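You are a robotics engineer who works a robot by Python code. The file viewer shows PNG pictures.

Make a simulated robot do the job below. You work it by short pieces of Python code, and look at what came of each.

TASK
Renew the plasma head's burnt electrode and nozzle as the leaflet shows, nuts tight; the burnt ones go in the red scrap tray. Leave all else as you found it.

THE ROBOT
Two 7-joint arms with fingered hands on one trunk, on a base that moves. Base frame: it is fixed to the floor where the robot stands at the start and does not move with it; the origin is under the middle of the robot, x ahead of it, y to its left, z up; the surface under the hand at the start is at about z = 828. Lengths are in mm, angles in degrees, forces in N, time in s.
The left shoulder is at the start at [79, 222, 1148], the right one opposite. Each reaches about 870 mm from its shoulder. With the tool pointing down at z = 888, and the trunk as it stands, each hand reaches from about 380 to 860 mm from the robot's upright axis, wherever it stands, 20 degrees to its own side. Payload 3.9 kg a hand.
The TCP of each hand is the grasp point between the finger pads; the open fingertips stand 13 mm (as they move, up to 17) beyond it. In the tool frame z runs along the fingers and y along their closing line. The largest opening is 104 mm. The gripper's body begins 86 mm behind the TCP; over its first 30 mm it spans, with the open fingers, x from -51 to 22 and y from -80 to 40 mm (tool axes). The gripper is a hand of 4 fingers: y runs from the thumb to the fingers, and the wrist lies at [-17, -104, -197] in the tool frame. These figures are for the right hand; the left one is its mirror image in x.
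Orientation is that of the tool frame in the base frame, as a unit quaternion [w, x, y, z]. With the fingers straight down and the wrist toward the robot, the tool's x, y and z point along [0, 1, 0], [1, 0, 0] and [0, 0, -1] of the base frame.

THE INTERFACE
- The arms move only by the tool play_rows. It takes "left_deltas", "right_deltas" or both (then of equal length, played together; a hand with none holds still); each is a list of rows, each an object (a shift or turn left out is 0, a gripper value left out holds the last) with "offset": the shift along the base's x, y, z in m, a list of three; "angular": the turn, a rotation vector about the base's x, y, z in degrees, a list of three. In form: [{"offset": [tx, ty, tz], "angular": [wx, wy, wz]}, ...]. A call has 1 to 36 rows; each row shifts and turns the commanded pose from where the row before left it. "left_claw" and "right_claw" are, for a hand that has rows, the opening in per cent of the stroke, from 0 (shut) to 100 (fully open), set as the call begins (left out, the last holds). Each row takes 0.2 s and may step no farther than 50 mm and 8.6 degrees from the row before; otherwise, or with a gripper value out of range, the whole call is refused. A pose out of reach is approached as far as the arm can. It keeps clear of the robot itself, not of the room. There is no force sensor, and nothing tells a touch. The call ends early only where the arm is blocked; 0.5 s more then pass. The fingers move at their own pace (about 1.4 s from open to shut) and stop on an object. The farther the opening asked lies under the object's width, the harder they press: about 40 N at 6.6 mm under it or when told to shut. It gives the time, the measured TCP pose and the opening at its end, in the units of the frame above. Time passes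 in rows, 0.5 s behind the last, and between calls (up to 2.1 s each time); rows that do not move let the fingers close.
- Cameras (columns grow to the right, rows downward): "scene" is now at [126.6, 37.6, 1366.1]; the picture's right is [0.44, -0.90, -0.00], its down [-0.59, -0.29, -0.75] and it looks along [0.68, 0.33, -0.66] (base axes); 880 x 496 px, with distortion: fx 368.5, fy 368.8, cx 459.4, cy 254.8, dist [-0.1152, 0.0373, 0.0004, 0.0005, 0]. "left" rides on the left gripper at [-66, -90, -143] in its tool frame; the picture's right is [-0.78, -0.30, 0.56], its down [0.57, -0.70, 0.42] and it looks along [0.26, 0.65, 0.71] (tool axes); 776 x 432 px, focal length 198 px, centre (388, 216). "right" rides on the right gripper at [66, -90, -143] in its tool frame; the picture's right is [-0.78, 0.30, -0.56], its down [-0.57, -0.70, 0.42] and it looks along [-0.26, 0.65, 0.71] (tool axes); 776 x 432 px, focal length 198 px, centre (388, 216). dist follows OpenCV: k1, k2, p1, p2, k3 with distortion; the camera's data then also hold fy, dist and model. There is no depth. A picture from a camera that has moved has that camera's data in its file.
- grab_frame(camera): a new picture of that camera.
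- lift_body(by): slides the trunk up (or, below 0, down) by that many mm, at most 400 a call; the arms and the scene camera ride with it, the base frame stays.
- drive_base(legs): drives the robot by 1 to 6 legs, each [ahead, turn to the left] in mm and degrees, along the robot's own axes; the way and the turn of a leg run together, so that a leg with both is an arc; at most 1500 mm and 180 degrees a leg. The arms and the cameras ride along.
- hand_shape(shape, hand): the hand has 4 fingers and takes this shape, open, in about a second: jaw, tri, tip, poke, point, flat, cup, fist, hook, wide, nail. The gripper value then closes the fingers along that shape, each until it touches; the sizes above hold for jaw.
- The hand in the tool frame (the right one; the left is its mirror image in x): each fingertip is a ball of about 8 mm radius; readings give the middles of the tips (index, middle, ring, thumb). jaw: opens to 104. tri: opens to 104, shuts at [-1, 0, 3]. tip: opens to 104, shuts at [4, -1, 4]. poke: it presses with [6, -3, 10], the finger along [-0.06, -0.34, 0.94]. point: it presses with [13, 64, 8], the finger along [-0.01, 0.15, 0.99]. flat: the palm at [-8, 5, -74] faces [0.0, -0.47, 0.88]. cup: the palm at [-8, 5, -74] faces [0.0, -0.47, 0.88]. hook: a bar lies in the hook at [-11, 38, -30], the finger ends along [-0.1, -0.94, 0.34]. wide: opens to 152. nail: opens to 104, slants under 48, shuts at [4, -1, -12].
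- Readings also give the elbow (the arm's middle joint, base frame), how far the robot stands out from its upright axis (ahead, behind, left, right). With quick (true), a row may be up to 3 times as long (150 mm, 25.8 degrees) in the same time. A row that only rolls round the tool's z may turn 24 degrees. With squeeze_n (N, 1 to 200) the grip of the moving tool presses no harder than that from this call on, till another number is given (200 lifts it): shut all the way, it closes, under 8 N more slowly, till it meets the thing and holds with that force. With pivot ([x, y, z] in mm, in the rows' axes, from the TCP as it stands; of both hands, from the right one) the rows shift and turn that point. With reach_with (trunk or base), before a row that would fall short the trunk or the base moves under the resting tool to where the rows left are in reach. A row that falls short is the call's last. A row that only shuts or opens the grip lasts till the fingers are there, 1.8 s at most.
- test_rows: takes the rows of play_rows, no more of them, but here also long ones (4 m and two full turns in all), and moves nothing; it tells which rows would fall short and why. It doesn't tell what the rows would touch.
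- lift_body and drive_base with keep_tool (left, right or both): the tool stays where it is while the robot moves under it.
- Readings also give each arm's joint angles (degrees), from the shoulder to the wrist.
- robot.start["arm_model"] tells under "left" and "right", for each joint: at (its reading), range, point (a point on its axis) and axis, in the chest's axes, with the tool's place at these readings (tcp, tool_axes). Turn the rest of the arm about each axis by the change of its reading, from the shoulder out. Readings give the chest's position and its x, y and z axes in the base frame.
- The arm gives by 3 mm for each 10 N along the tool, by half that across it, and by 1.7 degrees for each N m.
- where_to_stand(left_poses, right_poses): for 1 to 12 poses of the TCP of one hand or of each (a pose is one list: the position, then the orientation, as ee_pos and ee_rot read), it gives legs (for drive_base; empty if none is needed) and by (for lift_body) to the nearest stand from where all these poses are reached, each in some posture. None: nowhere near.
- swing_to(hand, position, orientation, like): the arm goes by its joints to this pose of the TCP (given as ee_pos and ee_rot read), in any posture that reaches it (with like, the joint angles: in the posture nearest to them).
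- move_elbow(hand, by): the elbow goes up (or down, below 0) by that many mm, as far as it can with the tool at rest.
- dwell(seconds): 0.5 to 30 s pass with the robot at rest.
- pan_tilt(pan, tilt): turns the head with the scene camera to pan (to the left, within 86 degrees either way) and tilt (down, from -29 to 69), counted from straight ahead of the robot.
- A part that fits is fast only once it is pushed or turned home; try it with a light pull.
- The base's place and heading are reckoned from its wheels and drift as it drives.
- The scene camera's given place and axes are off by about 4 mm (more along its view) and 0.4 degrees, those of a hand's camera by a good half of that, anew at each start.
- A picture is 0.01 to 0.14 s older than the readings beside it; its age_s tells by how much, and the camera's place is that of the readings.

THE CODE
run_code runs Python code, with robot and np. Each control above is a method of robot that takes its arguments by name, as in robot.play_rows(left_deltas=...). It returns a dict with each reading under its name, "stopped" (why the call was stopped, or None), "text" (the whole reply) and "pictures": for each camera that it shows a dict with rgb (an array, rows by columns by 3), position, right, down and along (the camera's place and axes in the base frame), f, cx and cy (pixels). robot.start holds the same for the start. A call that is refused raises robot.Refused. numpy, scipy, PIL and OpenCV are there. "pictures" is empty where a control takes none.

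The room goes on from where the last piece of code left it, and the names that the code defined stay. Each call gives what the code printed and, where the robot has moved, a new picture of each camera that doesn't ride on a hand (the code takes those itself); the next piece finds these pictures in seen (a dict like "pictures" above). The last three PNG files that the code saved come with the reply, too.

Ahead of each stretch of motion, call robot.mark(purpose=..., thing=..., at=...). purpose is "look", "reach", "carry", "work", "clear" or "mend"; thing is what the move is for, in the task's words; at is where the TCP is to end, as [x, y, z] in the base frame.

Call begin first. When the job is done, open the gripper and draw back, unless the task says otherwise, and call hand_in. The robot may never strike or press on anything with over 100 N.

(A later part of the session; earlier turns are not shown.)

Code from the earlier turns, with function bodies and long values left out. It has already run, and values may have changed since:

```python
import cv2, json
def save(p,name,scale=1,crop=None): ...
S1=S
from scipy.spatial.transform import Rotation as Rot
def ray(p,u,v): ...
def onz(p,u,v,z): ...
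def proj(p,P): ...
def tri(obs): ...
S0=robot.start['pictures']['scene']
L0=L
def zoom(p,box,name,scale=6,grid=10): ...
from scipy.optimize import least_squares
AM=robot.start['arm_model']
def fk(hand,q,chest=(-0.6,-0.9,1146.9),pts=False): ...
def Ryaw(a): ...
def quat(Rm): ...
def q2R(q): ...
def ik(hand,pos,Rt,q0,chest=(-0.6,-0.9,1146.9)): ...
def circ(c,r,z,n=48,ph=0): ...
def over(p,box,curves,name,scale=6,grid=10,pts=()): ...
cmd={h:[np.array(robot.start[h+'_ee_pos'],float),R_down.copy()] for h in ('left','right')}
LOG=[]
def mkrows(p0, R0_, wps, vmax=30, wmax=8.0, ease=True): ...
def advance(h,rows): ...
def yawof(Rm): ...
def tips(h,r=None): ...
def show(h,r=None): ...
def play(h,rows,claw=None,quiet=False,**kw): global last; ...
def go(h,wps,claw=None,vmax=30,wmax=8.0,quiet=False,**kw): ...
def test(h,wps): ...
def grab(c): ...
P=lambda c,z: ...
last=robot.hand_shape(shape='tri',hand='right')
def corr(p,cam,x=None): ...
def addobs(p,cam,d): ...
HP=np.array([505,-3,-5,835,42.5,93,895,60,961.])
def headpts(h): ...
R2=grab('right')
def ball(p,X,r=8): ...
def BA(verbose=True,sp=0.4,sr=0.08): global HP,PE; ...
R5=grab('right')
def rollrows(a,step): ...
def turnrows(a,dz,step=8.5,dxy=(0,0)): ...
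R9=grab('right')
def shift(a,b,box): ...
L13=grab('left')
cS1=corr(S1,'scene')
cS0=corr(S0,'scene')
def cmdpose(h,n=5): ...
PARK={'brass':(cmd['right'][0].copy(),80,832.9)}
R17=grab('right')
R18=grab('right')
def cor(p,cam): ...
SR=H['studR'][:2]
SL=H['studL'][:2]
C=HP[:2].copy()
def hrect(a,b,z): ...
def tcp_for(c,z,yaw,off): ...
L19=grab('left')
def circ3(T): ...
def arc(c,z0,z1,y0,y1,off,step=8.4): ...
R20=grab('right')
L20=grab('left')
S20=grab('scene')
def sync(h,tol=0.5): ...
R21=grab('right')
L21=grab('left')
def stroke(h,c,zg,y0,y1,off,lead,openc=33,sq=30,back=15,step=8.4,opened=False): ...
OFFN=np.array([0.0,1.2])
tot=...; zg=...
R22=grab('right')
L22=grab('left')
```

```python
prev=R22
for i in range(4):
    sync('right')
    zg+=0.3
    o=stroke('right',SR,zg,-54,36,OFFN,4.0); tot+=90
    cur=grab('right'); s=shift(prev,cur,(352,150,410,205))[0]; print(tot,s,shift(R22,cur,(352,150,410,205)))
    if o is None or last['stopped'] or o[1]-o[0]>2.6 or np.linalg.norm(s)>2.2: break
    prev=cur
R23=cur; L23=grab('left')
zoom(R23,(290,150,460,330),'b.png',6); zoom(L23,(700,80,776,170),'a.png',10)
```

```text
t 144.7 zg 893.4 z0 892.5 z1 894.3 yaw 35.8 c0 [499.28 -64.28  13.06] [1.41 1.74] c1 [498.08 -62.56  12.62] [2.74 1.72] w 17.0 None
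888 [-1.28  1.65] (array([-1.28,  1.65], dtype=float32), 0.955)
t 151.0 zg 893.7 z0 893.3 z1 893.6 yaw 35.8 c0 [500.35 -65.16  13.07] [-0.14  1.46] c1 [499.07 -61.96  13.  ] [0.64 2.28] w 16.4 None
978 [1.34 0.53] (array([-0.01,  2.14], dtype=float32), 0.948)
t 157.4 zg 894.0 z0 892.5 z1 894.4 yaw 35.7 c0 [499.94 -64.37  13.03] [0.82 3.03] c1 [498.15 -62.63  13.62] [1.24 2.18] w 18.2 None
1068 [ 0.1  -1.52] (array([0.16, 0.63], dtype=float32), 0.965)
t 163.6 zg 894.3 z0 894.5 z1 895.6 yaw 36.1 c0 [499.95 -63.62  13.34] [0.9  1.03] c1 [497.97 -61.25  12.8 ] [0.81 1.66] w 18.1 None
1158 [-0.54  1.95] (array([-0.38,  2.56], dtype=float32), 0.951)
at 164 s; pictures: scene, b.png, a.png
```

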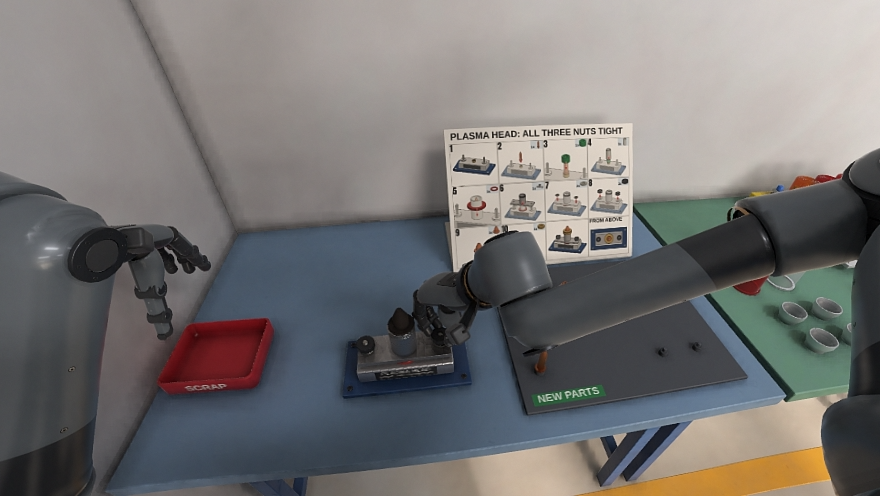

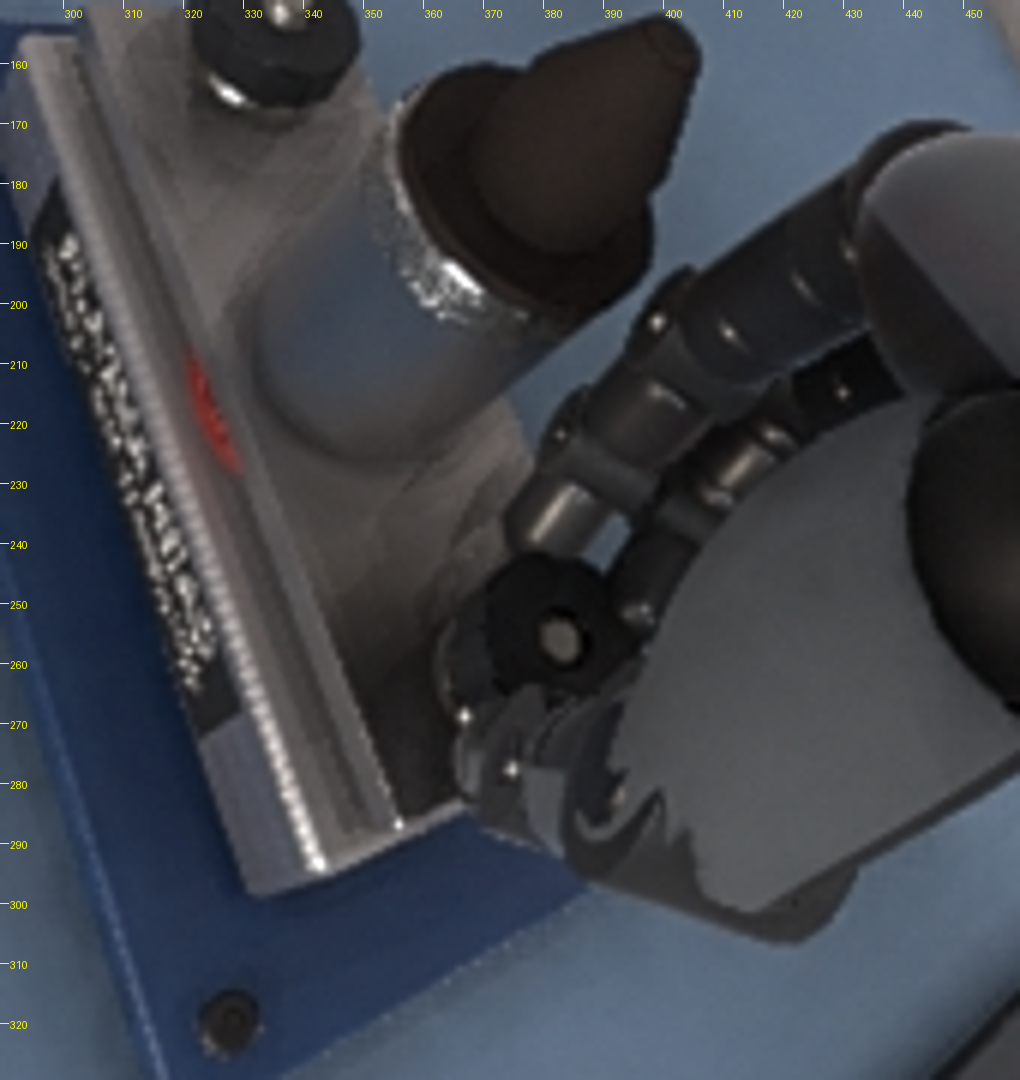

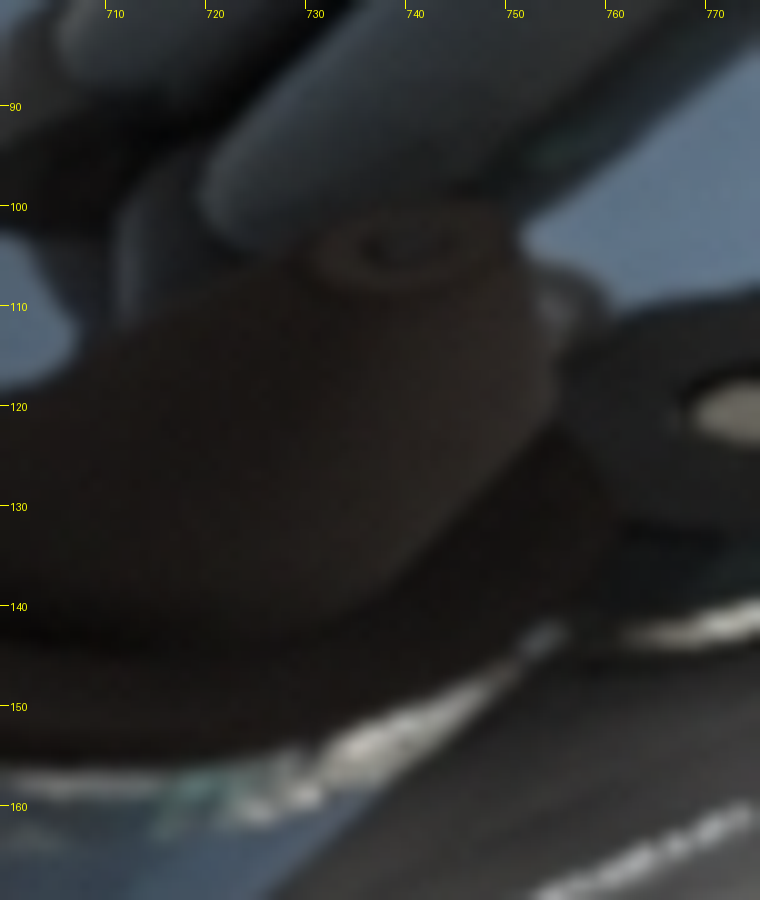

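```python
print(last['robot x, y, heading'],last['chest position'],last['chest axes'],last['left_ee_pos'],last['left_ee_rot'])
def findscrew(q,X,rad=9):
    # centroid of the dark screw head in a patch rectified on its plane
    g=np.arange(-rad-3,rad+3.01,0.25); gx,gy=np.meshgrid(g,g)
    c=np.array(X[:2],float)
    for it in range(4):
        uv=proj(q,np.stack([c[0]+gx.ravel(),c[1]+gy.ravel(),np.full(gx.size,X[2])],1)).astype(np.float32)
        if uv[:,0].min()<0 or uv[:,1].min()<0 or uv[:,0].max()>q['rgb'].shape[1]-1 or uv[:,1].max()>q['rgb'].shape[0]-1: return None
        im=cv2.remap(q['rgb'],uv[:,0].reshape(gx.shape),uv[:,1].reshape(gx.shape),cv2.INTER_LINEAR).astype(float)
        b=(im[...,2]-im[...,0])/(im.sum(2)+15); rr=np.hypot(gx,gy)
        ring=(rr>rad-1)&(rr<rad+0.5); bg=np.median(b[ring]); fg=np.median(b[rr<3])
        if bg-fg<0.08: return None
        w=np.clip((bg-b)/(bg-fg)*1.6-0.3,0,1)*(rr<rad-0.5)
        c=c+[(w*gx).sum()/w.sum(),(w*gy).sum()/w.sum()]
    area=w.sum()/16
    return c,area,np.percentile(b[ring],10)/bg
H=headpts(HP)
for n,p,cam in (('L0',L0,'left'),('L13',L13,'left'),('L19',L19,'left'),('L21',L21,'left'),('L22',L22,'left'),('L23',L23,'left'),('R18',R18,'right'),('R20',R20,'right'),('R21',R21,'right'),('R22',R22,'right'),('R23',R23,'right'),('R17',R17,'right'),('R2',R2,'right'),('R5',R5,'right'),('R9',R9,'right')):
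    q=corr(p,cam); s=n
    for k in ('scrFL','scrBL','scrFR','scrBR'):
        o=findscrew(q,H[k])
        if o: s+=' %s %s a%.0f q%.2f'%(k,o[0]-H[k][:2],o[1],o[2])
    print(s)
```

```text
[4.0, -0.5, 0.2] [0.7, 0.0, 1145.6] [[1.0, 0.0003, -0.0014], [-0.0003, 1.0, -0.0005], [0.0014, 0.0005, 1.0]] [518.2, 276.2, 1035.2] [0.0, 0.707, 0.707, -0.001]
L0 scrFL [-0.67  1.22] a58 q0.95 scrBL [0.11 0.62] a64 q0.91
L13 scrFL [-1.18  1.74] a62 q0.96 scrBL [-0.25  1.43] a68 q0.80
L19 scrFL [-0.81  1.36] a56 q0.95 scrBL [-1.08  1.09] a63 q0.93
L21 scrFL [ 0.46 -0.75] a64 q0.96 scrBL [ 0.77 -1.36] a65 q0.94
L22 scrFL [-1.33  2.1 ] a60 q0.97 scrBL [-0.86  2.32] a64 q0.80
L23 scrFL [-1.11  2.21] a60 q0.96 scrBL [-0.69  2.35] a66 q0.86
R18 scrFL [ 0.05 -0.34] a66 q0.93 scrBL [ 0.01 -1.98] a81 q-0.04 scrFR [-0.21 -1.  ] a57 q0.90
R20 scrFL [0.66 0.23] a66 q0.75 scrFR [ 0.86 -0.37] a62 q0.95
R21 scrFL [-0.45  0.61] a62 q0.79 scrFR [-0.51  0.15] a70 q0.94
R22 scrFL [-0.33  0.96] a62 q0.72 scrFR [-0.14  0.88] a66 q0.96
R23 scrFL [-1.91  1.4 ] a65 q0.66 scrFR [-1.92  1.23] a64 q0.95
R17 scrBL [0.03 2.11] a61 q0.70 scrFR [ 0.36 -0.16] a72 q0.91 scrBR [ 0.2  -0.27] a65 q0.94
R2 scrFL [-0.36  0.67] a58 q0.94 scrBL [0.11 0.33] a55 q0.84 scrFR [-0.21  0.34] a65 q0.75
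R5 scrBL [-0.68  1.  ] a68 q0.83 scrFR [-1.34 -0.48] a58 q0.81 scrBR [-0.45 -0.1 ] a62 q0.96
R9 scrBL [-0.75  2.33] a61 q0.88 scrFR [-1.08  1.34] a57 q0.86 scrBR [-0.8   1.46] a58 q0.96
at 164 s; pictures: none, as the robot has not moved
```

```python
def studarea(p,box=(372,245,394,268)):
    a=p['rgb'][box[1]:box[3],box[0]:box[2]].astype(float).mean(2); m=a>np.median(a)+25
    return int(m.sum())
print(studarea(R21),studarea(R22),studarea(R23))
for i in range(4):
    sync('right')
    zg+=0.3
    o=stroke('right',SR,zg,-54,36,OFFN,4.0); tot+=90
    cur=grab('right'); s=shift(R22,cur,(352,150,410,205))[0]; print(tot,s,studarea(cur))
    if o is None or last['stopped'] or o[1]-zg>2.7 or studarea(cur)<18: break
R24=cur; L24=grab('left')
zoom(R24,(290,150,460,330),'b.png',6); zoom(L24,(700,80,776,170),'a.png',10)
```

```text
90 68 51
t 169.7 zg 894.6 z0 892.9 z1 894.0 yaw 35.6 c0 [500.92 -63.42  13.06] [0.96 1.94] c1 [497.73 -62.45  13.16] [1.49 1.61] w 17.4 None
1248 [-1.26  1.68] 52
t 175.8 zg 894.9 z0 893.6 z1 896.3 yaw 35.5 c0 [499.28 -64.92  13.51] [1.06 1.89] c1 [498.75 -62.92  12.59] [0.83 1.39] w 16.2 None
1338 [-1.48  2.43] 53
t 182.3 zg 895.2 z0 894.9 z1 895.9 yaw 35.6 c0 [499.58 -63.87  13.05] [1.44 1.6 ] c1 [496.93 -62.48  13.13] [2.21 1.26] w 17.6 None
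1428 [-1.78  1.9 ] 66
t 188.4 zg 895.5 z0 895.7 z1 898.7 yaw 35.5 c0 [497.31 -65.67  13.04] [0.43 1.13] c1 [498.3  -65.47  13.34] [0.45 0.8 ] w 16.1 None
1518 [-3.05  4.49] 27
at 188 s; pictures: scene, b.png, a.png
```

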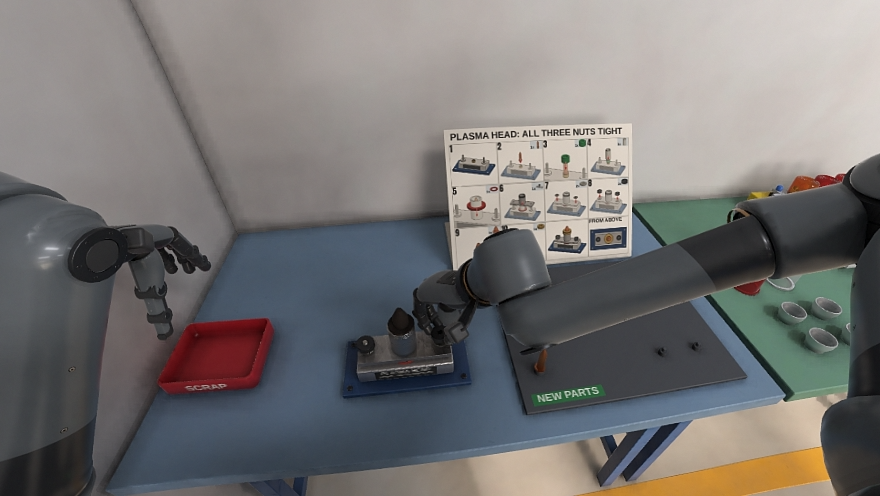

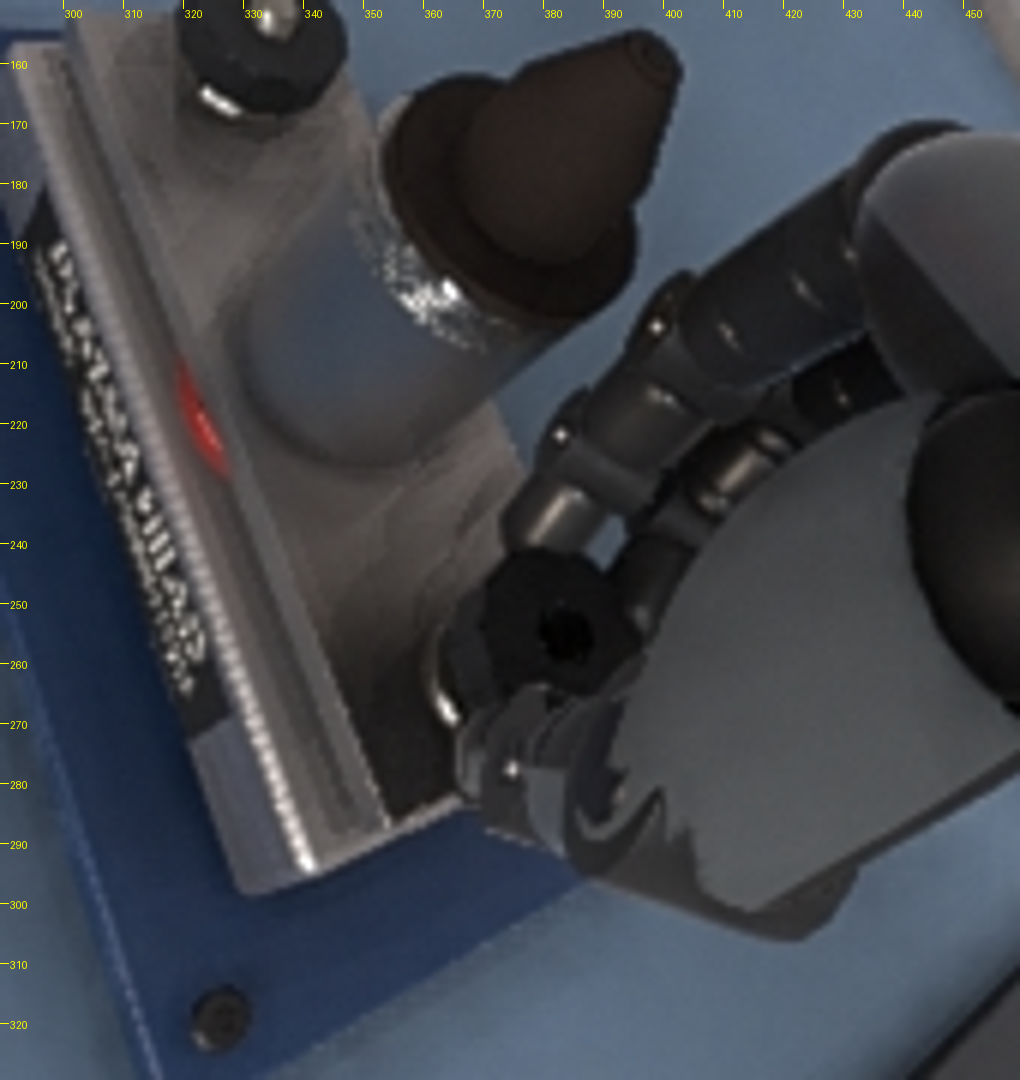

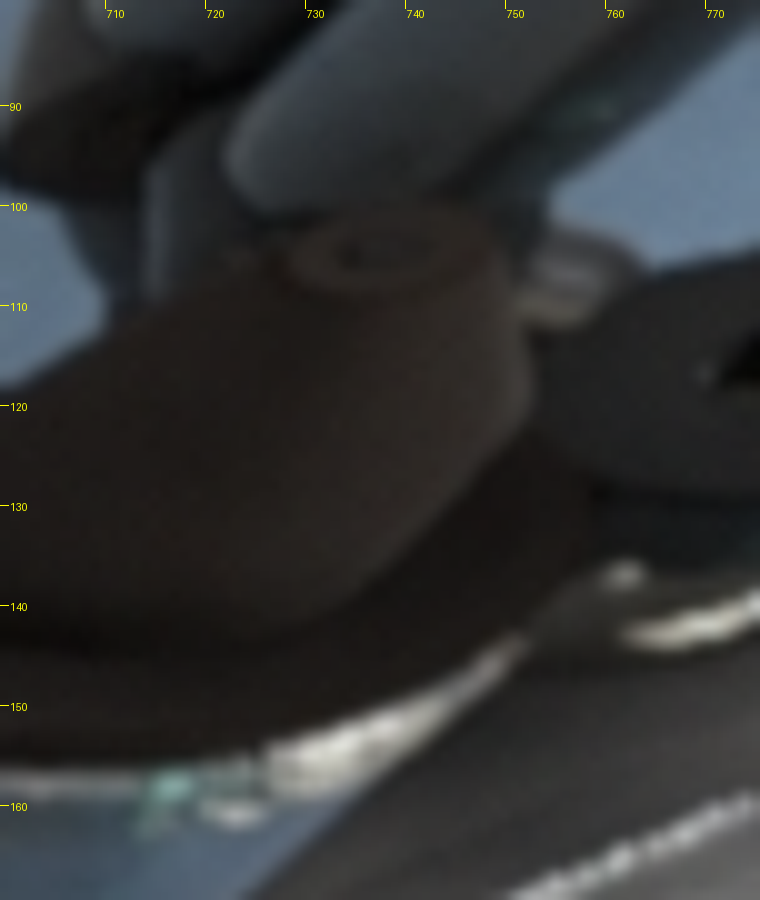

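```python
sync('right')
PN=np.array([540.,-150.])
robot.mark(purpose="carry",thing="right thumb nut",at=[540,-150,833])
p0=cmd['right'][0].copy(); print(p0)
go('right',[(P(p0,918),Ryaw(36),7)],quiet=True)
R25=grab('right'); L25=grab('left')
go('right',[(P((530,-135),905),Ryaw(5),25),(P(PN,855),Ryaw(-5),22),(P(PN,837),Ryaw(-5),9),(P(PN,832.3),Ryaw(-5),3)])
R26=grab('right'); S26=grab('scene'); L26=grab('left')
zoom(R25,(290,150,460,330),'b.png',6); zoom(R26,(180,100,460,330),'a.png',4); zoom(L25,(700,80,776,170),'c.png',10)
```

```text
[497.43 -64.94 899.52]
right t 192.0 pos [539.7, -150.6, 833.2] err [-0.3 -0.6  0.9] yaw -5.2 rerr [ 0.08 -0.08 -0.19] w 16.9 stop None
   tips [[7.9, 18.1, 3.6], [-11.2, 15.6, 3.2], [-30.0, -4.9, -64.3], [-0.1, -19.2, 3.0]] q [79.5, 69.9, -106.5, 125.6, 30.3, -58.8, 104.2] chestz 1148.2
at 192 s; pictures: scene, b.png, a.png, c.png
```

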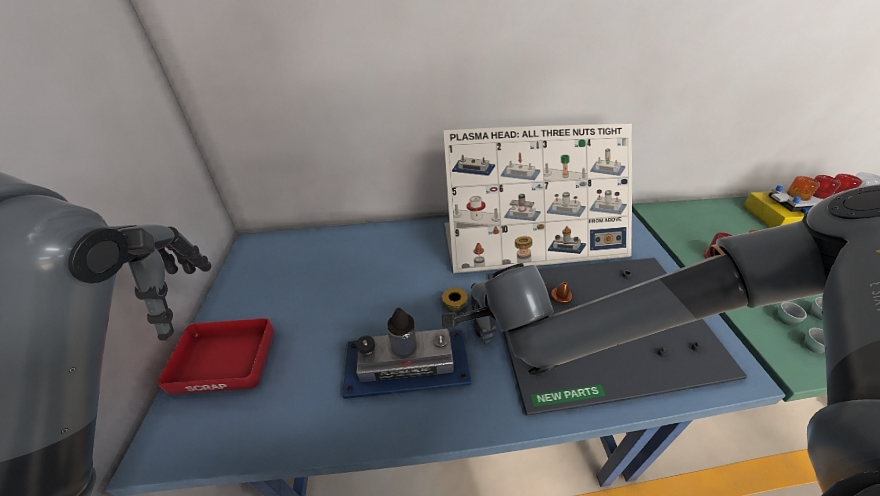

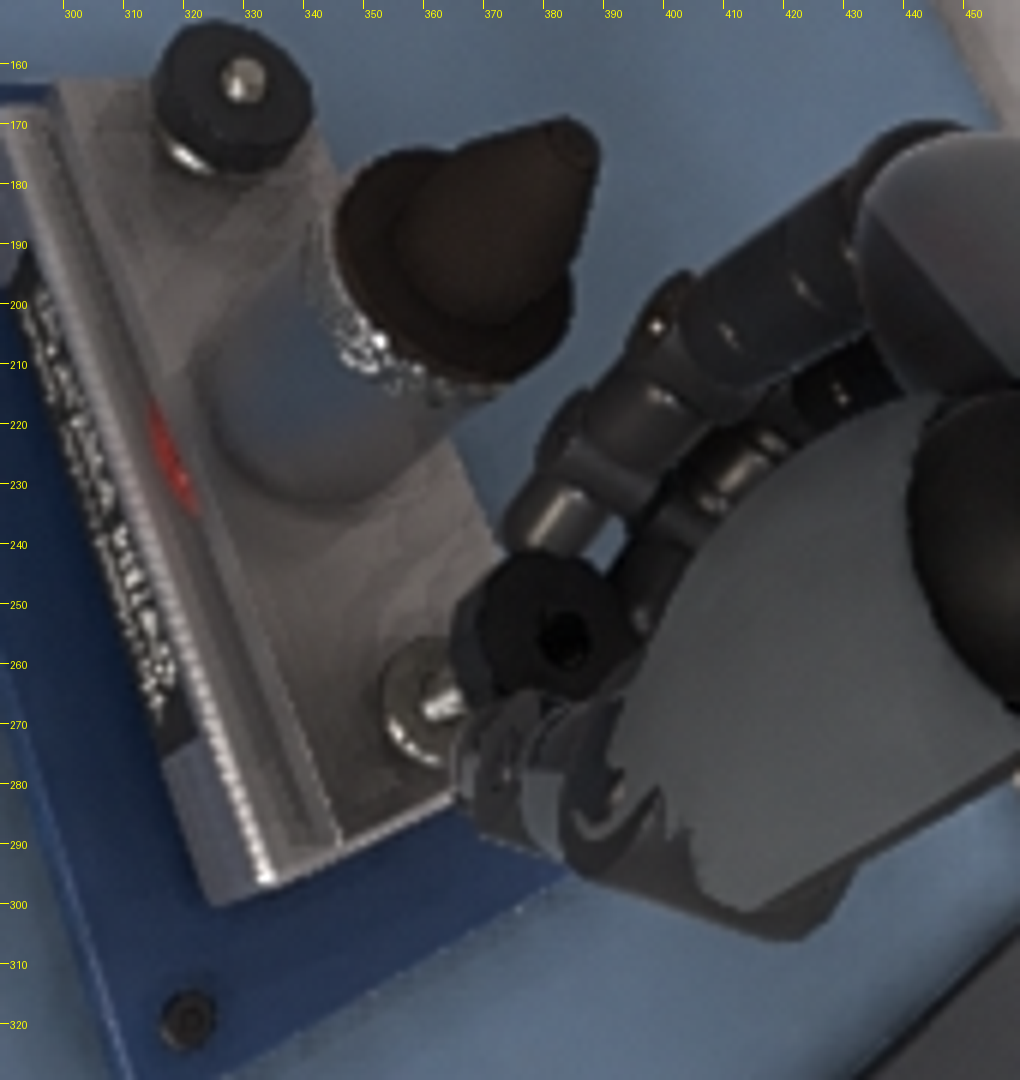

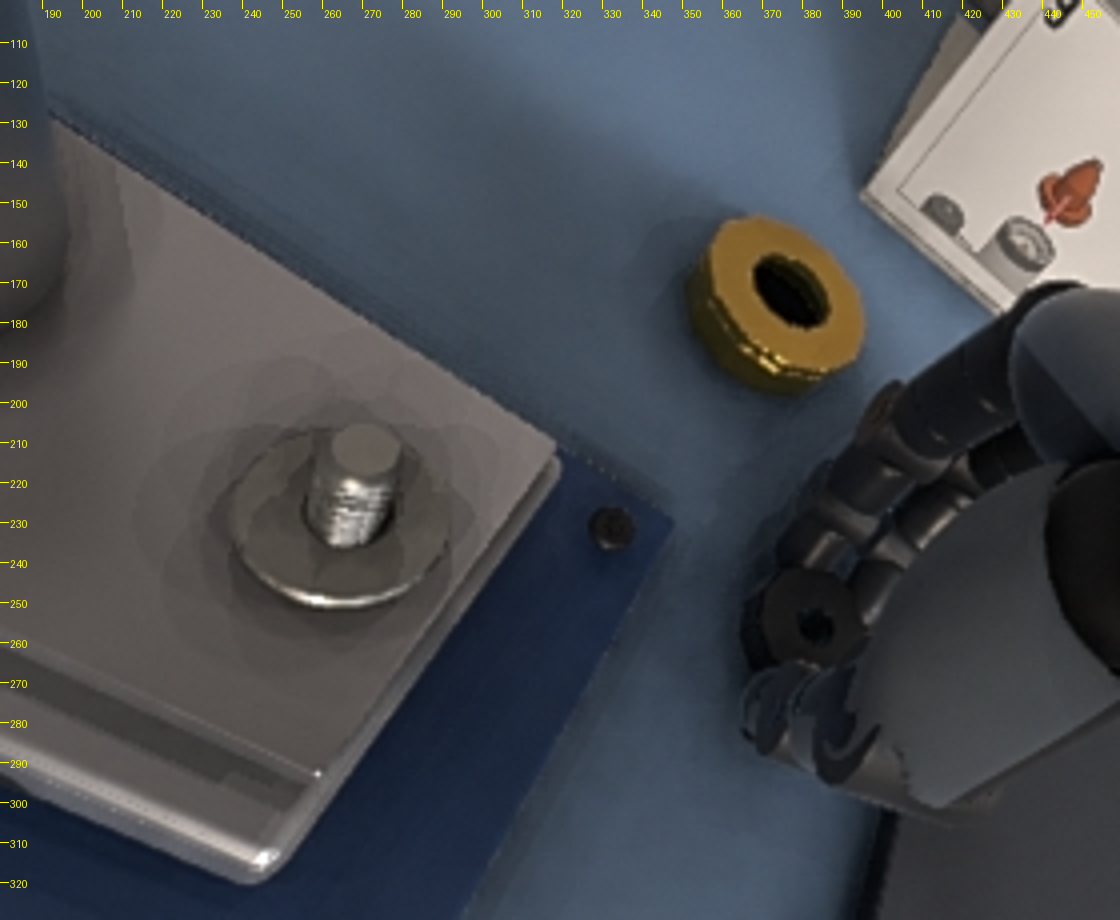

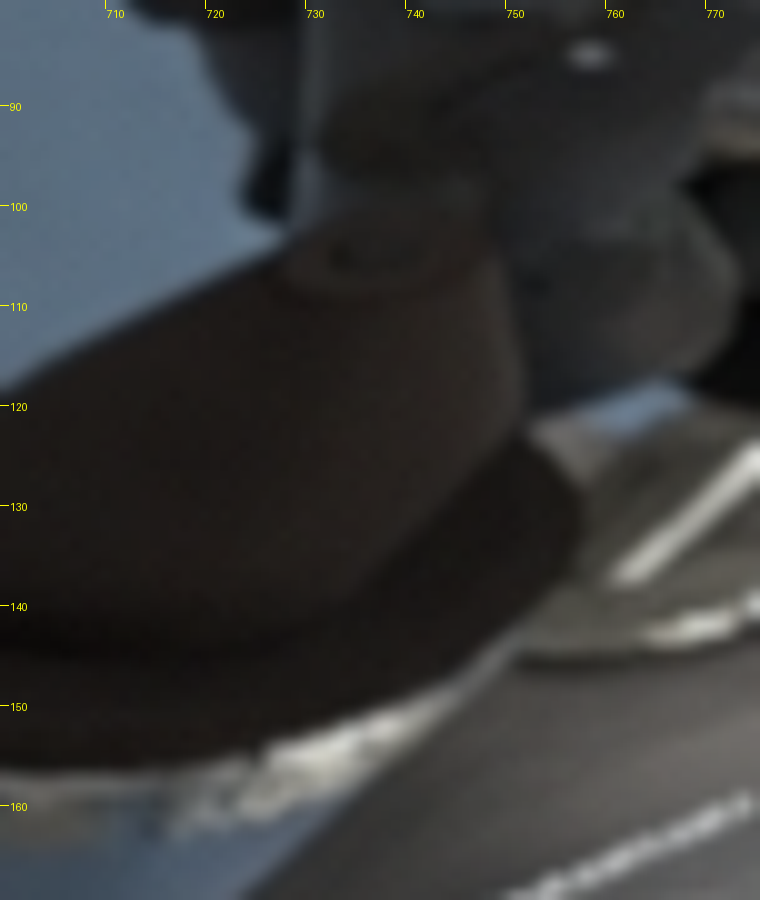

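```python
PARK['nutR']=(cmd['right'][0].copy(),-5,832.8)
robot.mark(purpose="clear",thing="right thumb nut",at=[595,-190,905])
play('right',[{'offset':[0,0,0.0008]},{},{},{'offset':[0,0,0.008]},{'offset':[0,0,0.02]}],claw=36,quiet=True)
R27=grab('right')
go('right',[(P((560,-165),900),Ryaw(15),25,8.5),(P((595,-190),905),Ryaw(75),25,8.5)])
R28=grab('right'); S28=grab('scene')
save(R28,'a.png',2); zoom(R27,(180,100,460,330),'b.png',4)
cS=corr(S28,'scene')
for n,uv in dict(FL=(160,382),FR=(257,374),BR=(272,319),BL=(190,323)).items(): print(n,onz(cS,*uv,850))
zoom(S28,(150,305,285,400),'c.png',8)
```

```text
right t 196.8 pos [594.5, -190.4, 904.2] err [-0.5 -0.4 -0.8] yaw 74.7 rerr [ 0.03  0.23 -0.29] w 37.9 stop None
   tips [[8.9, 26.6, 4.0], [-11.2, 27.4, 2.8], [-29.7, -6.4, -54.2], [-0.2, -27.7, 2.8]] q [85.8, 72.1, -91.3, 95.6, 129.7, -47.1, -51.0] chestz 1145.6
FL [520.68 399.44 850.  ]
FR [507.99 238.37 850.  ]
BR [625.8  232.15 850.  ]
BL [645.45 390.4  850.  ]
at 197 s; pictures: scene, a.png, b.png, c.png
```

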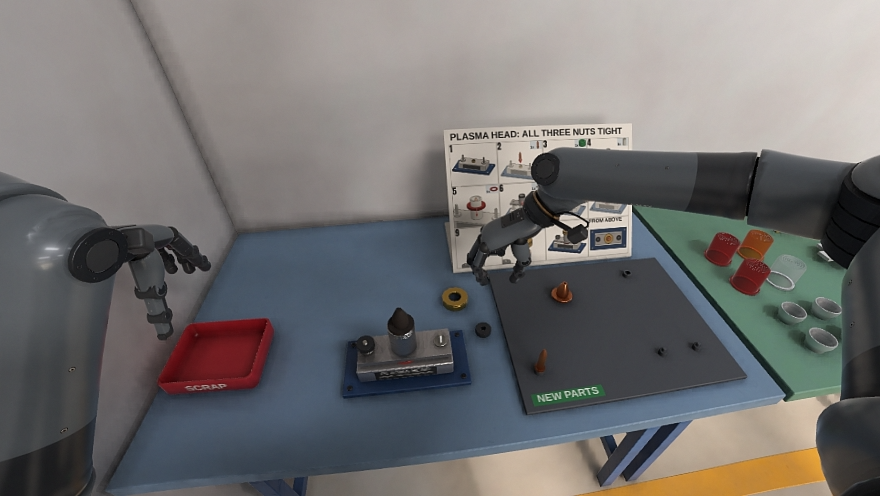

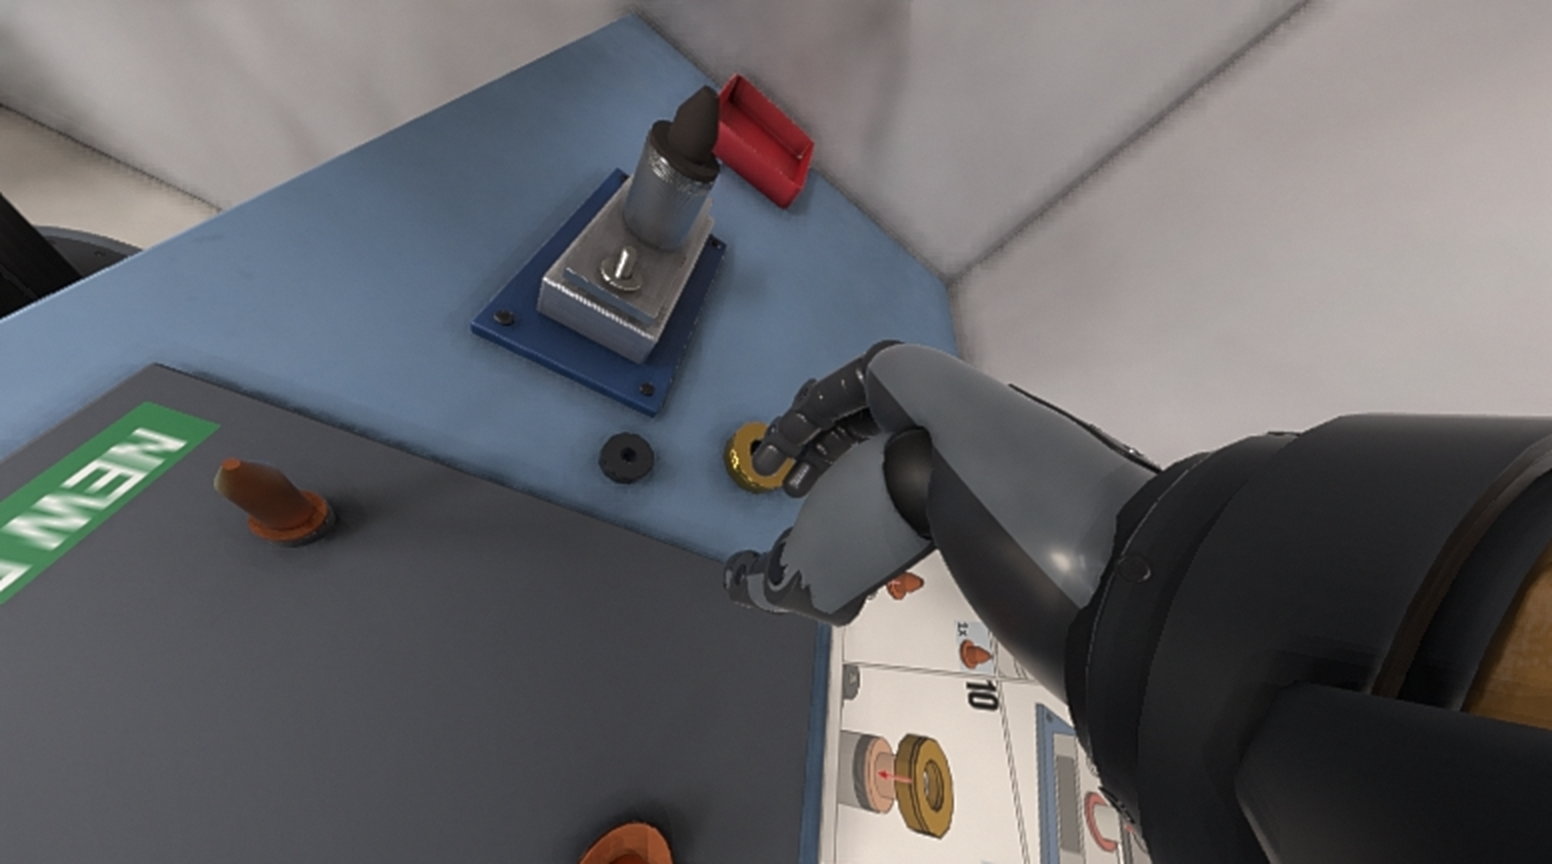

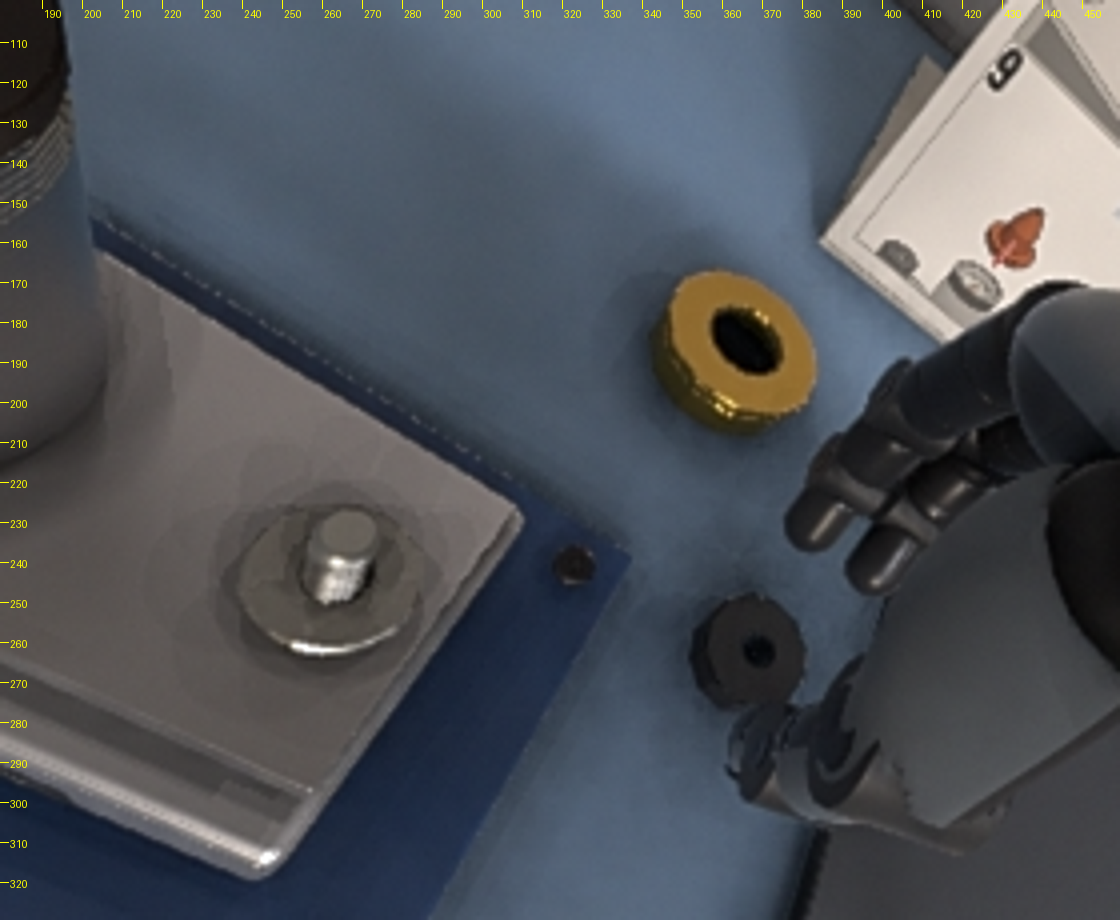

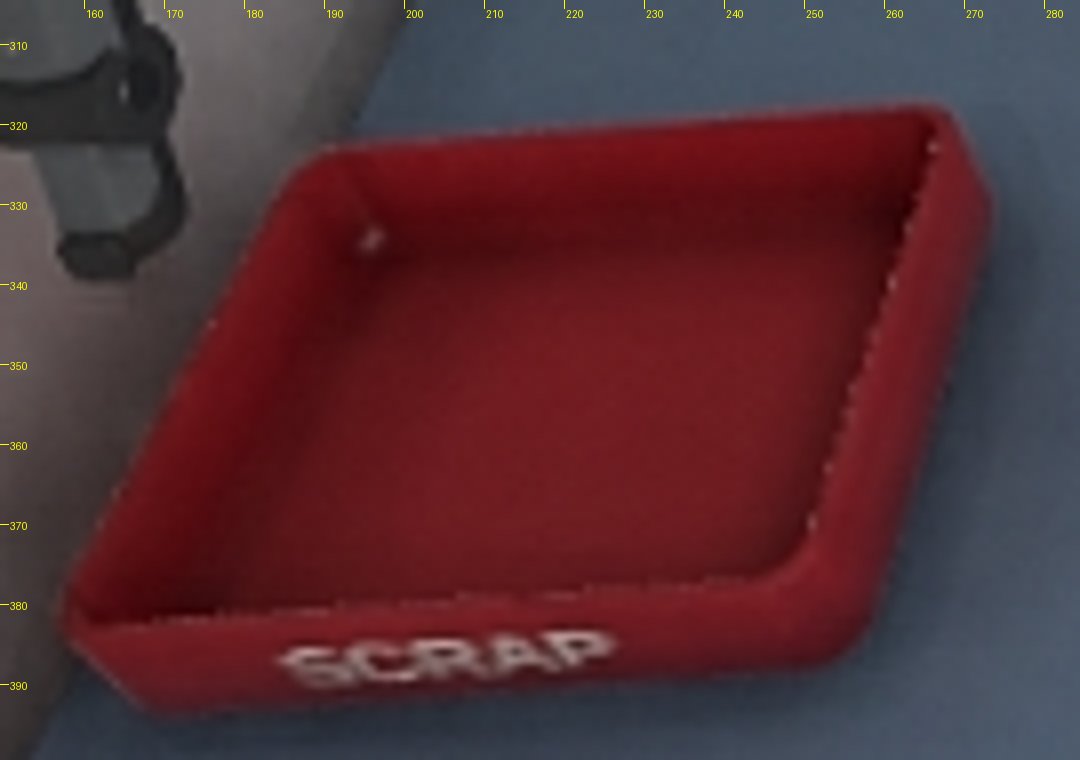

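```python
zoom(S0,(300,330,480,496),'a.png',6)
print(onz(cS0,372,495,0),onz(cS0,403,450,0))
# wall corner from two views
print(onz(cS0,478,186,822),onz(cS1,236,232,822),onz(cS1,107,489,822),onz(cS0,327,339,822))
for l in LOG[::4]: print(l['t'],l['right_ee_pos'],round(yawof(q2R(l['right_ee_rot']))),l['right_elbow'],l['stands out'])
print(last['left_elbow'])
zoom(S1,(60,200,280,496),'b.png',4)
```

```text
[310.57 447.99   0.  ] [484.59 434.23   0.  ]
[974.91 389.81 822.  ] [979.02 394.79 822.  ] [376.68 427.43 822.  ] [369.76 420.64 822.  ]
4.6 [506.4, -1.0, 990.1] 0 [330.7, -327.5, 1040.3] [595.0, 235.0, 437.0, 398.0]
11.0 [504.3, -3.6, 931.1] 80 [303.8, -393.6, 1060.6] [595.0, 235.0, 437.0, 466.0]
23.9 [503.0, -2.6, 933.5] -180 [380.1, -253.3, 1162.8] [664.0, 235.0, 438.0, 317.0]
31.2 [504.2, -5.3, 930.7] 0 [339.7, -359.5, 1202.7] [595.0, 235.0, 437.0, 432.0]
47.2 [502.6, -2.0, 933.9] -180 [377.4, -252.3, 1167.0] [664.0, 235.0, 438.0, 317.0]
62.0 [503.6, -4.6, 934.7] -30 [360.6, -308.2, 1223.2] [595.0, 235.0, 437.0, 372.0]
74.7 [631.3, -114.1, 835.1] 80 [337.6, -373.6, 1157.3] [684.0, 235.0, 437.0, 448.0]
76.9 [630.4, -114.3, 833.0] 80 [338.2, -374.9, 1157.4] [683.0, 235.0, 437.0, 448.0]
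85.8 [496.0, -63.3, 889.9] -48 [358.7, -316.3, 1225.2] [595.0, 235.0, 437.0, 388.0]
95.4 [499.3, -65.4, 890.9] 36 [280.2, -418.6, 1254.3] [595.0, 235.0, 437.0, 495.0]
103.5 [497.5, -65.1, 891.8] -54 [364.8, -305.7, 1220.2] [595.0, 235.0, 437.0, 381.0]
110.6 [497.3, -64.7, 891.9] -54 [360.1, -312.6, 1216.9] [595.0, 235.0, 437.0, 383.0]
119.3 [497.6, -65.1, 894.9] 36 [280.9, -421.9, 1244.6] [596.0, 235.0, 437.0, 498.0]
127.8 [497.7, -63.6, 893.4] -54 [362.6, -312.6, 1208.7] [594.0, 235.0, 437.0, 384.0]
135.4 [497.0, -64.2, 891.8] -54 [362.5, -318.0, 1203.5] [595.0, 235.0, 437.0, 385.0]
144.7 [498.3, -65.8, 894.3] 36 [277.2, -426.6, 1231.7] [595.0, 235.0, 436.0, 504.0]
153.2 [497.5, -61.3, 892.5] -54 [361.1, -320.6, 1195.3] [595.0, 235.0, 437.0, 388.0]
160.9 [498.6, -63.3, 894.5] -54 [361.8, -318.5, 1195.5] [595.0, 235.0, 437.0, 388.0]
169.7 [497.3, -64.6, 894.0] 36 [275.6, -428.9, 1226.9] [596.0, 235.0, 437.0, 507.0]
178.0 [497.4, -63.2, 895.4] -54 [359.4, -323.0, 1186.8] [594.0, 235.0, 437.0, 391.0]
185.7 [496.3, -65.0, 895.7] -54 [361.4, -318.4, 1180.6] [595.0, 235.0, 437.0, 391.0]
194.2 [537.1, -150.4, 861.3] -5 [277.2, -437.6, 1196.2] [601.0, 235.0, 437.0, 515.0]
[228.6, 363.7, 940.8]
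at 197 s; pictures: a.png, b.png
```

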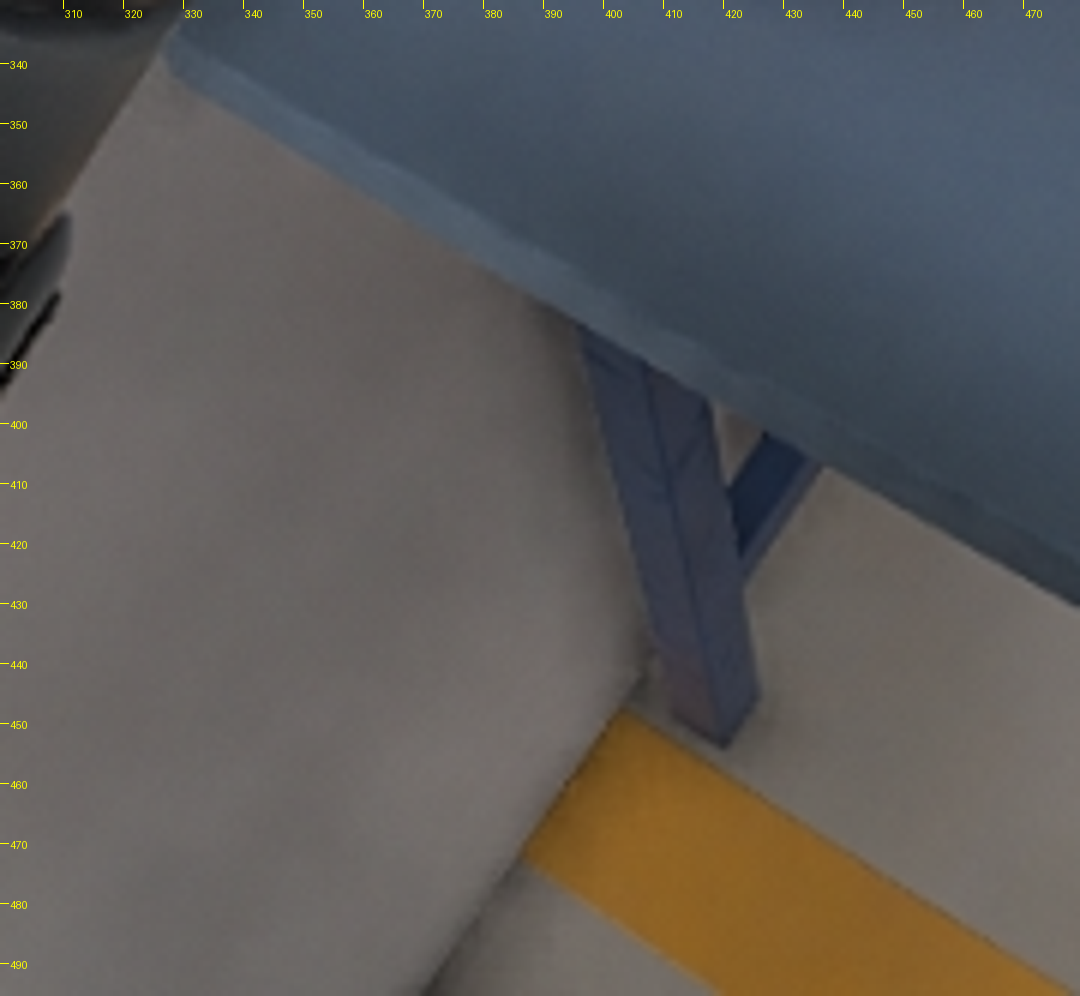

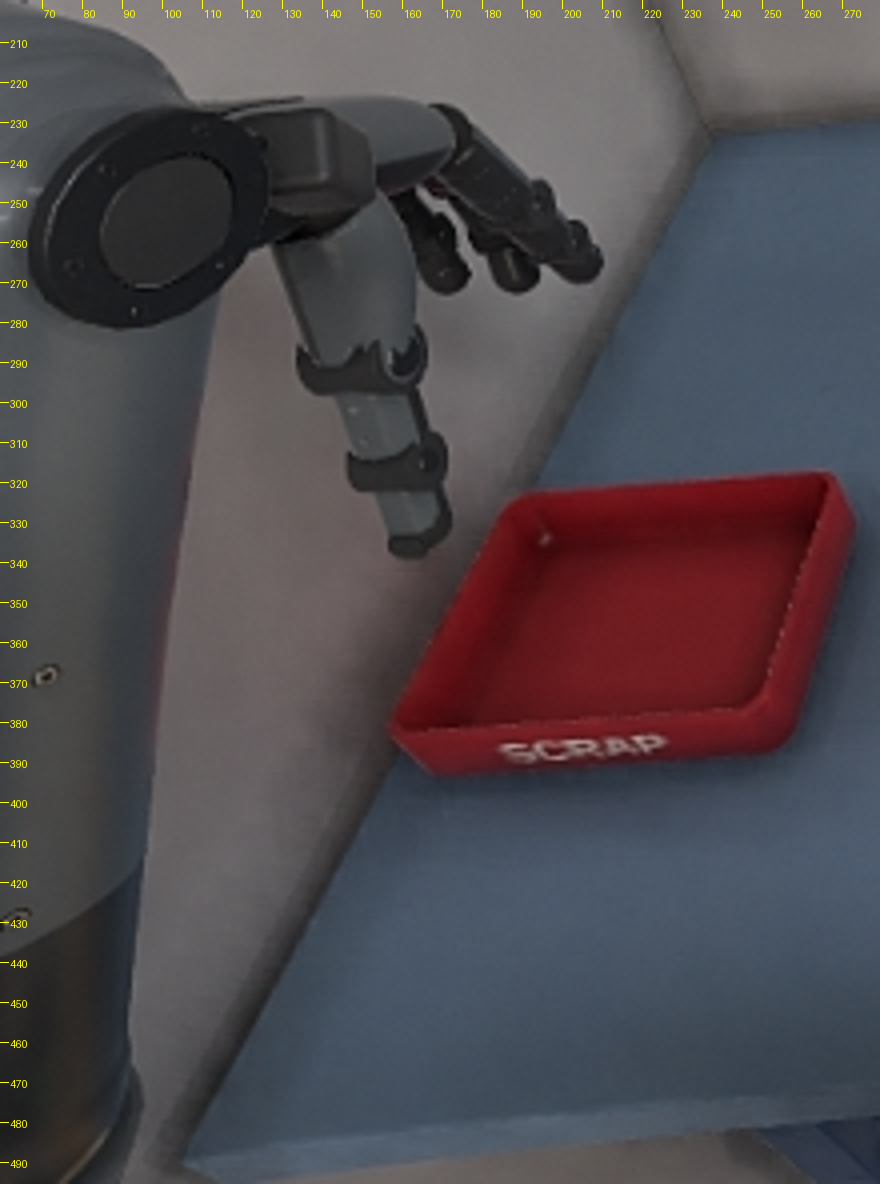

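```python
def wall(x): return 448-(x-310)*0.079
def ik_el(hand,pos,Rt,q0,target,chest=(0,0,1146.5)):
    rg=np.array(AM[hand]['range']); q0=np.clip(q0,rg[:,0]+.01,rg[:,1]-.01)
    def f(q):
        p,Rm,Pj=fk(hand,q,chest,True)
        return np.r_[p-pos,Rot.from_matrix(Rm@Rt.T).as_rotvec()*300,(q[5]-target)*0.2]
    s=least_squares(f,q0,bounds=(rg[:,0],rg[:,1]),max_nfev=80)
    return s.x,np.linalg.norm(s.fun[:6])
qL=np.array(last['left_joint angles'])
for nm,pos in (('noz',P(C,943)),('noz+',P(C,985)),('tray',np.array([570,285,850.])),('tray+',np.array([570,285,900.])),('el',P(C,900))):
    for yaw in (10,0,-20,-45):
        for tg in (-100,-90):
            q,e=ik_el('left',pos,Ryaw(yaw),qL,tg); el=fk('left',q,(0,0,1146.5),True)[2][3]
            print(nm,yaw,q.round(0),round(e,1),'elbow',el.round(0),'wallgap',round(wall(el[0])-el[1]-74))
test('right',[(P((560,-60),1000),Ryaw(100)),(P(SL,1000),Ryaw(150)),(P(SL,890),Ryaw(150)),(P(SL,890),Ryaw(126)),(P(SL,890),Ryaw(180)),(P(SL,897),Ryaw(216)),(P(SL,930),Ryaw(216))])
```

```text
noz 10 [  69.   42.  -71.  125.   41. -100.  101.] 0.0 elbow [ 347.  339. 1101.] wallgap 32
noz 10 [ 84.  48. -84. 127.  50. -90. 110.] 0.0 elbow [ 353.  341. 1176.] wallgap 30
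noz 0 [  56.   39.  -61.  126.   33. -100.   83.] 0.0 elbow [ 326.  341. 1042.] wallgap 32
noz 0 [ 72.  48. -74. 128.  43. -90.  95.] 0.0 elbow [ 342.  358. 1124.] wallgap 13
noz -20 [  35.   21.  -41.  124.   19. -100.   42.] 0.0 elbow [264. 289. 934.] wallgap 89
noz -20 [ 48.  39. -53. 127.  34. -90.  59.] 0.0 elbow [ 302.  356. 1014.] wallgap 19
noz -45 [  28.    9.  -28.  122.   26. -100.    7.] 0.0 elbow [236. 240. 905.] wallgap 140
noz -45 [ 35.  27. -36. 124.  39. -90.  21.] 0.0 elbow [268. 319. 949.] wallgap 58
noz+ 10 [  76.   45.  -70.  127.   50. -100.  102.] 0.0 elbow [ 353.  340. 1144.] wallgap 30
noz+ 10 [ 90.  50. -83. 128.  58. -90. 109.] 0.0 elbow [ 349.  341. 1211.] wallgap 30
noz+ 0 [  65.   43.  -61.  127.   43. -100.   87.] 0.0 elbow [ 341.  347. 1091.] wallgap 25
noz+ 0 [ 79.  51. -73. 129.  51. -90.  95.] 0.0 elbow [ 344.  359. 1164.] wallgap 12
noz+ -20 [  46.   31.  -43.  127.   33. -100.   53.] 0.0 elbow [305. 322. 992.] wallgap 52
noz+ -20 [ 57.  44. -53. 129.  44. -90.  64.] 0.0 elbow [ 322.  365. 1063.] wallgap 8
noz+ -45 [  37.   19.  -30.  124.   38. -100.   17.] 0.0 elbow [278. 280. 943.] wallgap 96
noz+ -45 [ 44.  34. -36. 126.  48. -90.  27.] 0.0 elbow [296. 339. 992.] wallgap 36
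tray 10 [ 13.   4.   2. 112.  -3. -88.  12.] 0.1 elbow [167. 242. 872.] wallgap 144
tray 10 [ 13.   4.   2. 112.  -3. -88.  12.] 0.0 elbow [167. 242. 872.] wallgap 144
tray 0 [ 17.  -5.  11. 111.  -3. -89.  -8.] 0.1 elbow [181. 197. 878.] wallgap 187
tray 0 [ 17.  -5.  11. 111.  -3. -89.  -8.] 0.0 elbow [181. 197. 878.] wallgap 187
tray -20 [ 29. -16.  29. 107.  -1. -96. -40.] 0.0 elbow [222. 146. 907.] wallgap 235
tray -20 [ 14.  12.   7. 111.  23. -90. -14.] 0.0 elbow [175. 281. 881.] wallgap 103
tray -45 [  21.   11.   15.  104.   36. -100.  -40.] 0.0 elbow [208. 275. 893.] wallgap 107
tray -45 [ 16.  27.   4. 106.  50. -90. -30.] 0.0 elbow [185. 349. 910.] wallgap 35
tray+ 10 [ 18.   5.   3. 115.  -2. -96.  11.] 0.0 elbow [193. 245. 882.] wallgap 139
tray+ 10 [ 15.  38. -12. 119.  21. -90.  38.] 0.0 elbow [175. 389. 931.] wallgap -4
tray+ 0 [ 22.  -3.  11. 114.  -2. -97.  -6.] 0.0 elbow [205. 206. 887.] wallgap 176
tray+ 0 [ 15.  30.  -6. 118.  23. -90.  22.] 0.0 elbow [175. 361. 912.] wallgap 24
tray+ -20 [  22.    6.   13.  113.   18. -100.  -18.] 0.0 elbow [210. 248. 890.] wallgap 133
tray+ -20 [ 16.  29.   1. 115.  36. -90.  -1.] 0.0 elbow [180. 356. 911.] wallgap 28
tray+ -45 [  22.   22.   10.  108.   47. -100.  -30.] 0.0 elbow [212. 328. 912.] wallgap 54
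tray+ -45 [ 19.  36.   2. 109.  59. -90. -22.] 0.0 elbow [194. 388. 939.] wallgap -5
el 10 [  59.   38.  -70.  122.   31. -100.   98.] 0.0 elbow [ 333.  335. 1051.] wallgap 37
el 10 [ 77.  45. -85. 124.  42. -90. 110.] 0.0 elbow [ 353.  340. 1136.] wallgap 31
el 0 [  44.   31.  -58.  122.   19. -100.   75.] 0.0 elbow [293. 323. 978.] wallgap 52
el 0 [ 63.  44. -74. 125.  34. -90.  92.] 0.0 elbow [ 332.  356. 1078.] wallgap 16
el -20 [ 19.  -0. -35. 118.  -3. -98.  21.] 0.0 elbow [186. 198. 879.] wallgap 185
el -20 [ 36.  31. -50. 124.  23. -90.  51.] 0.0 elbow [267. 333. 956.] wallgap 45
el -45 [  16.  -16.  -21.  116.    2. -100.  -18.] 0.0 elbow [166. 126. 889.] wallgap 259
el -45 [ 26.  18. -34. 121.  29. -90.  12.] 0.0 elbow [228. 285. 907.] wallgap 96
every row is in reach
right fingertips at the last pose, as now bent (base frame): [[491.0, 32.0, 926.0], [479.0, 48.0, 926.0], [496.0, 83.0, 984.0], [530.0, 71.0, 927.0]]
at 197 s; pictures: scene
```

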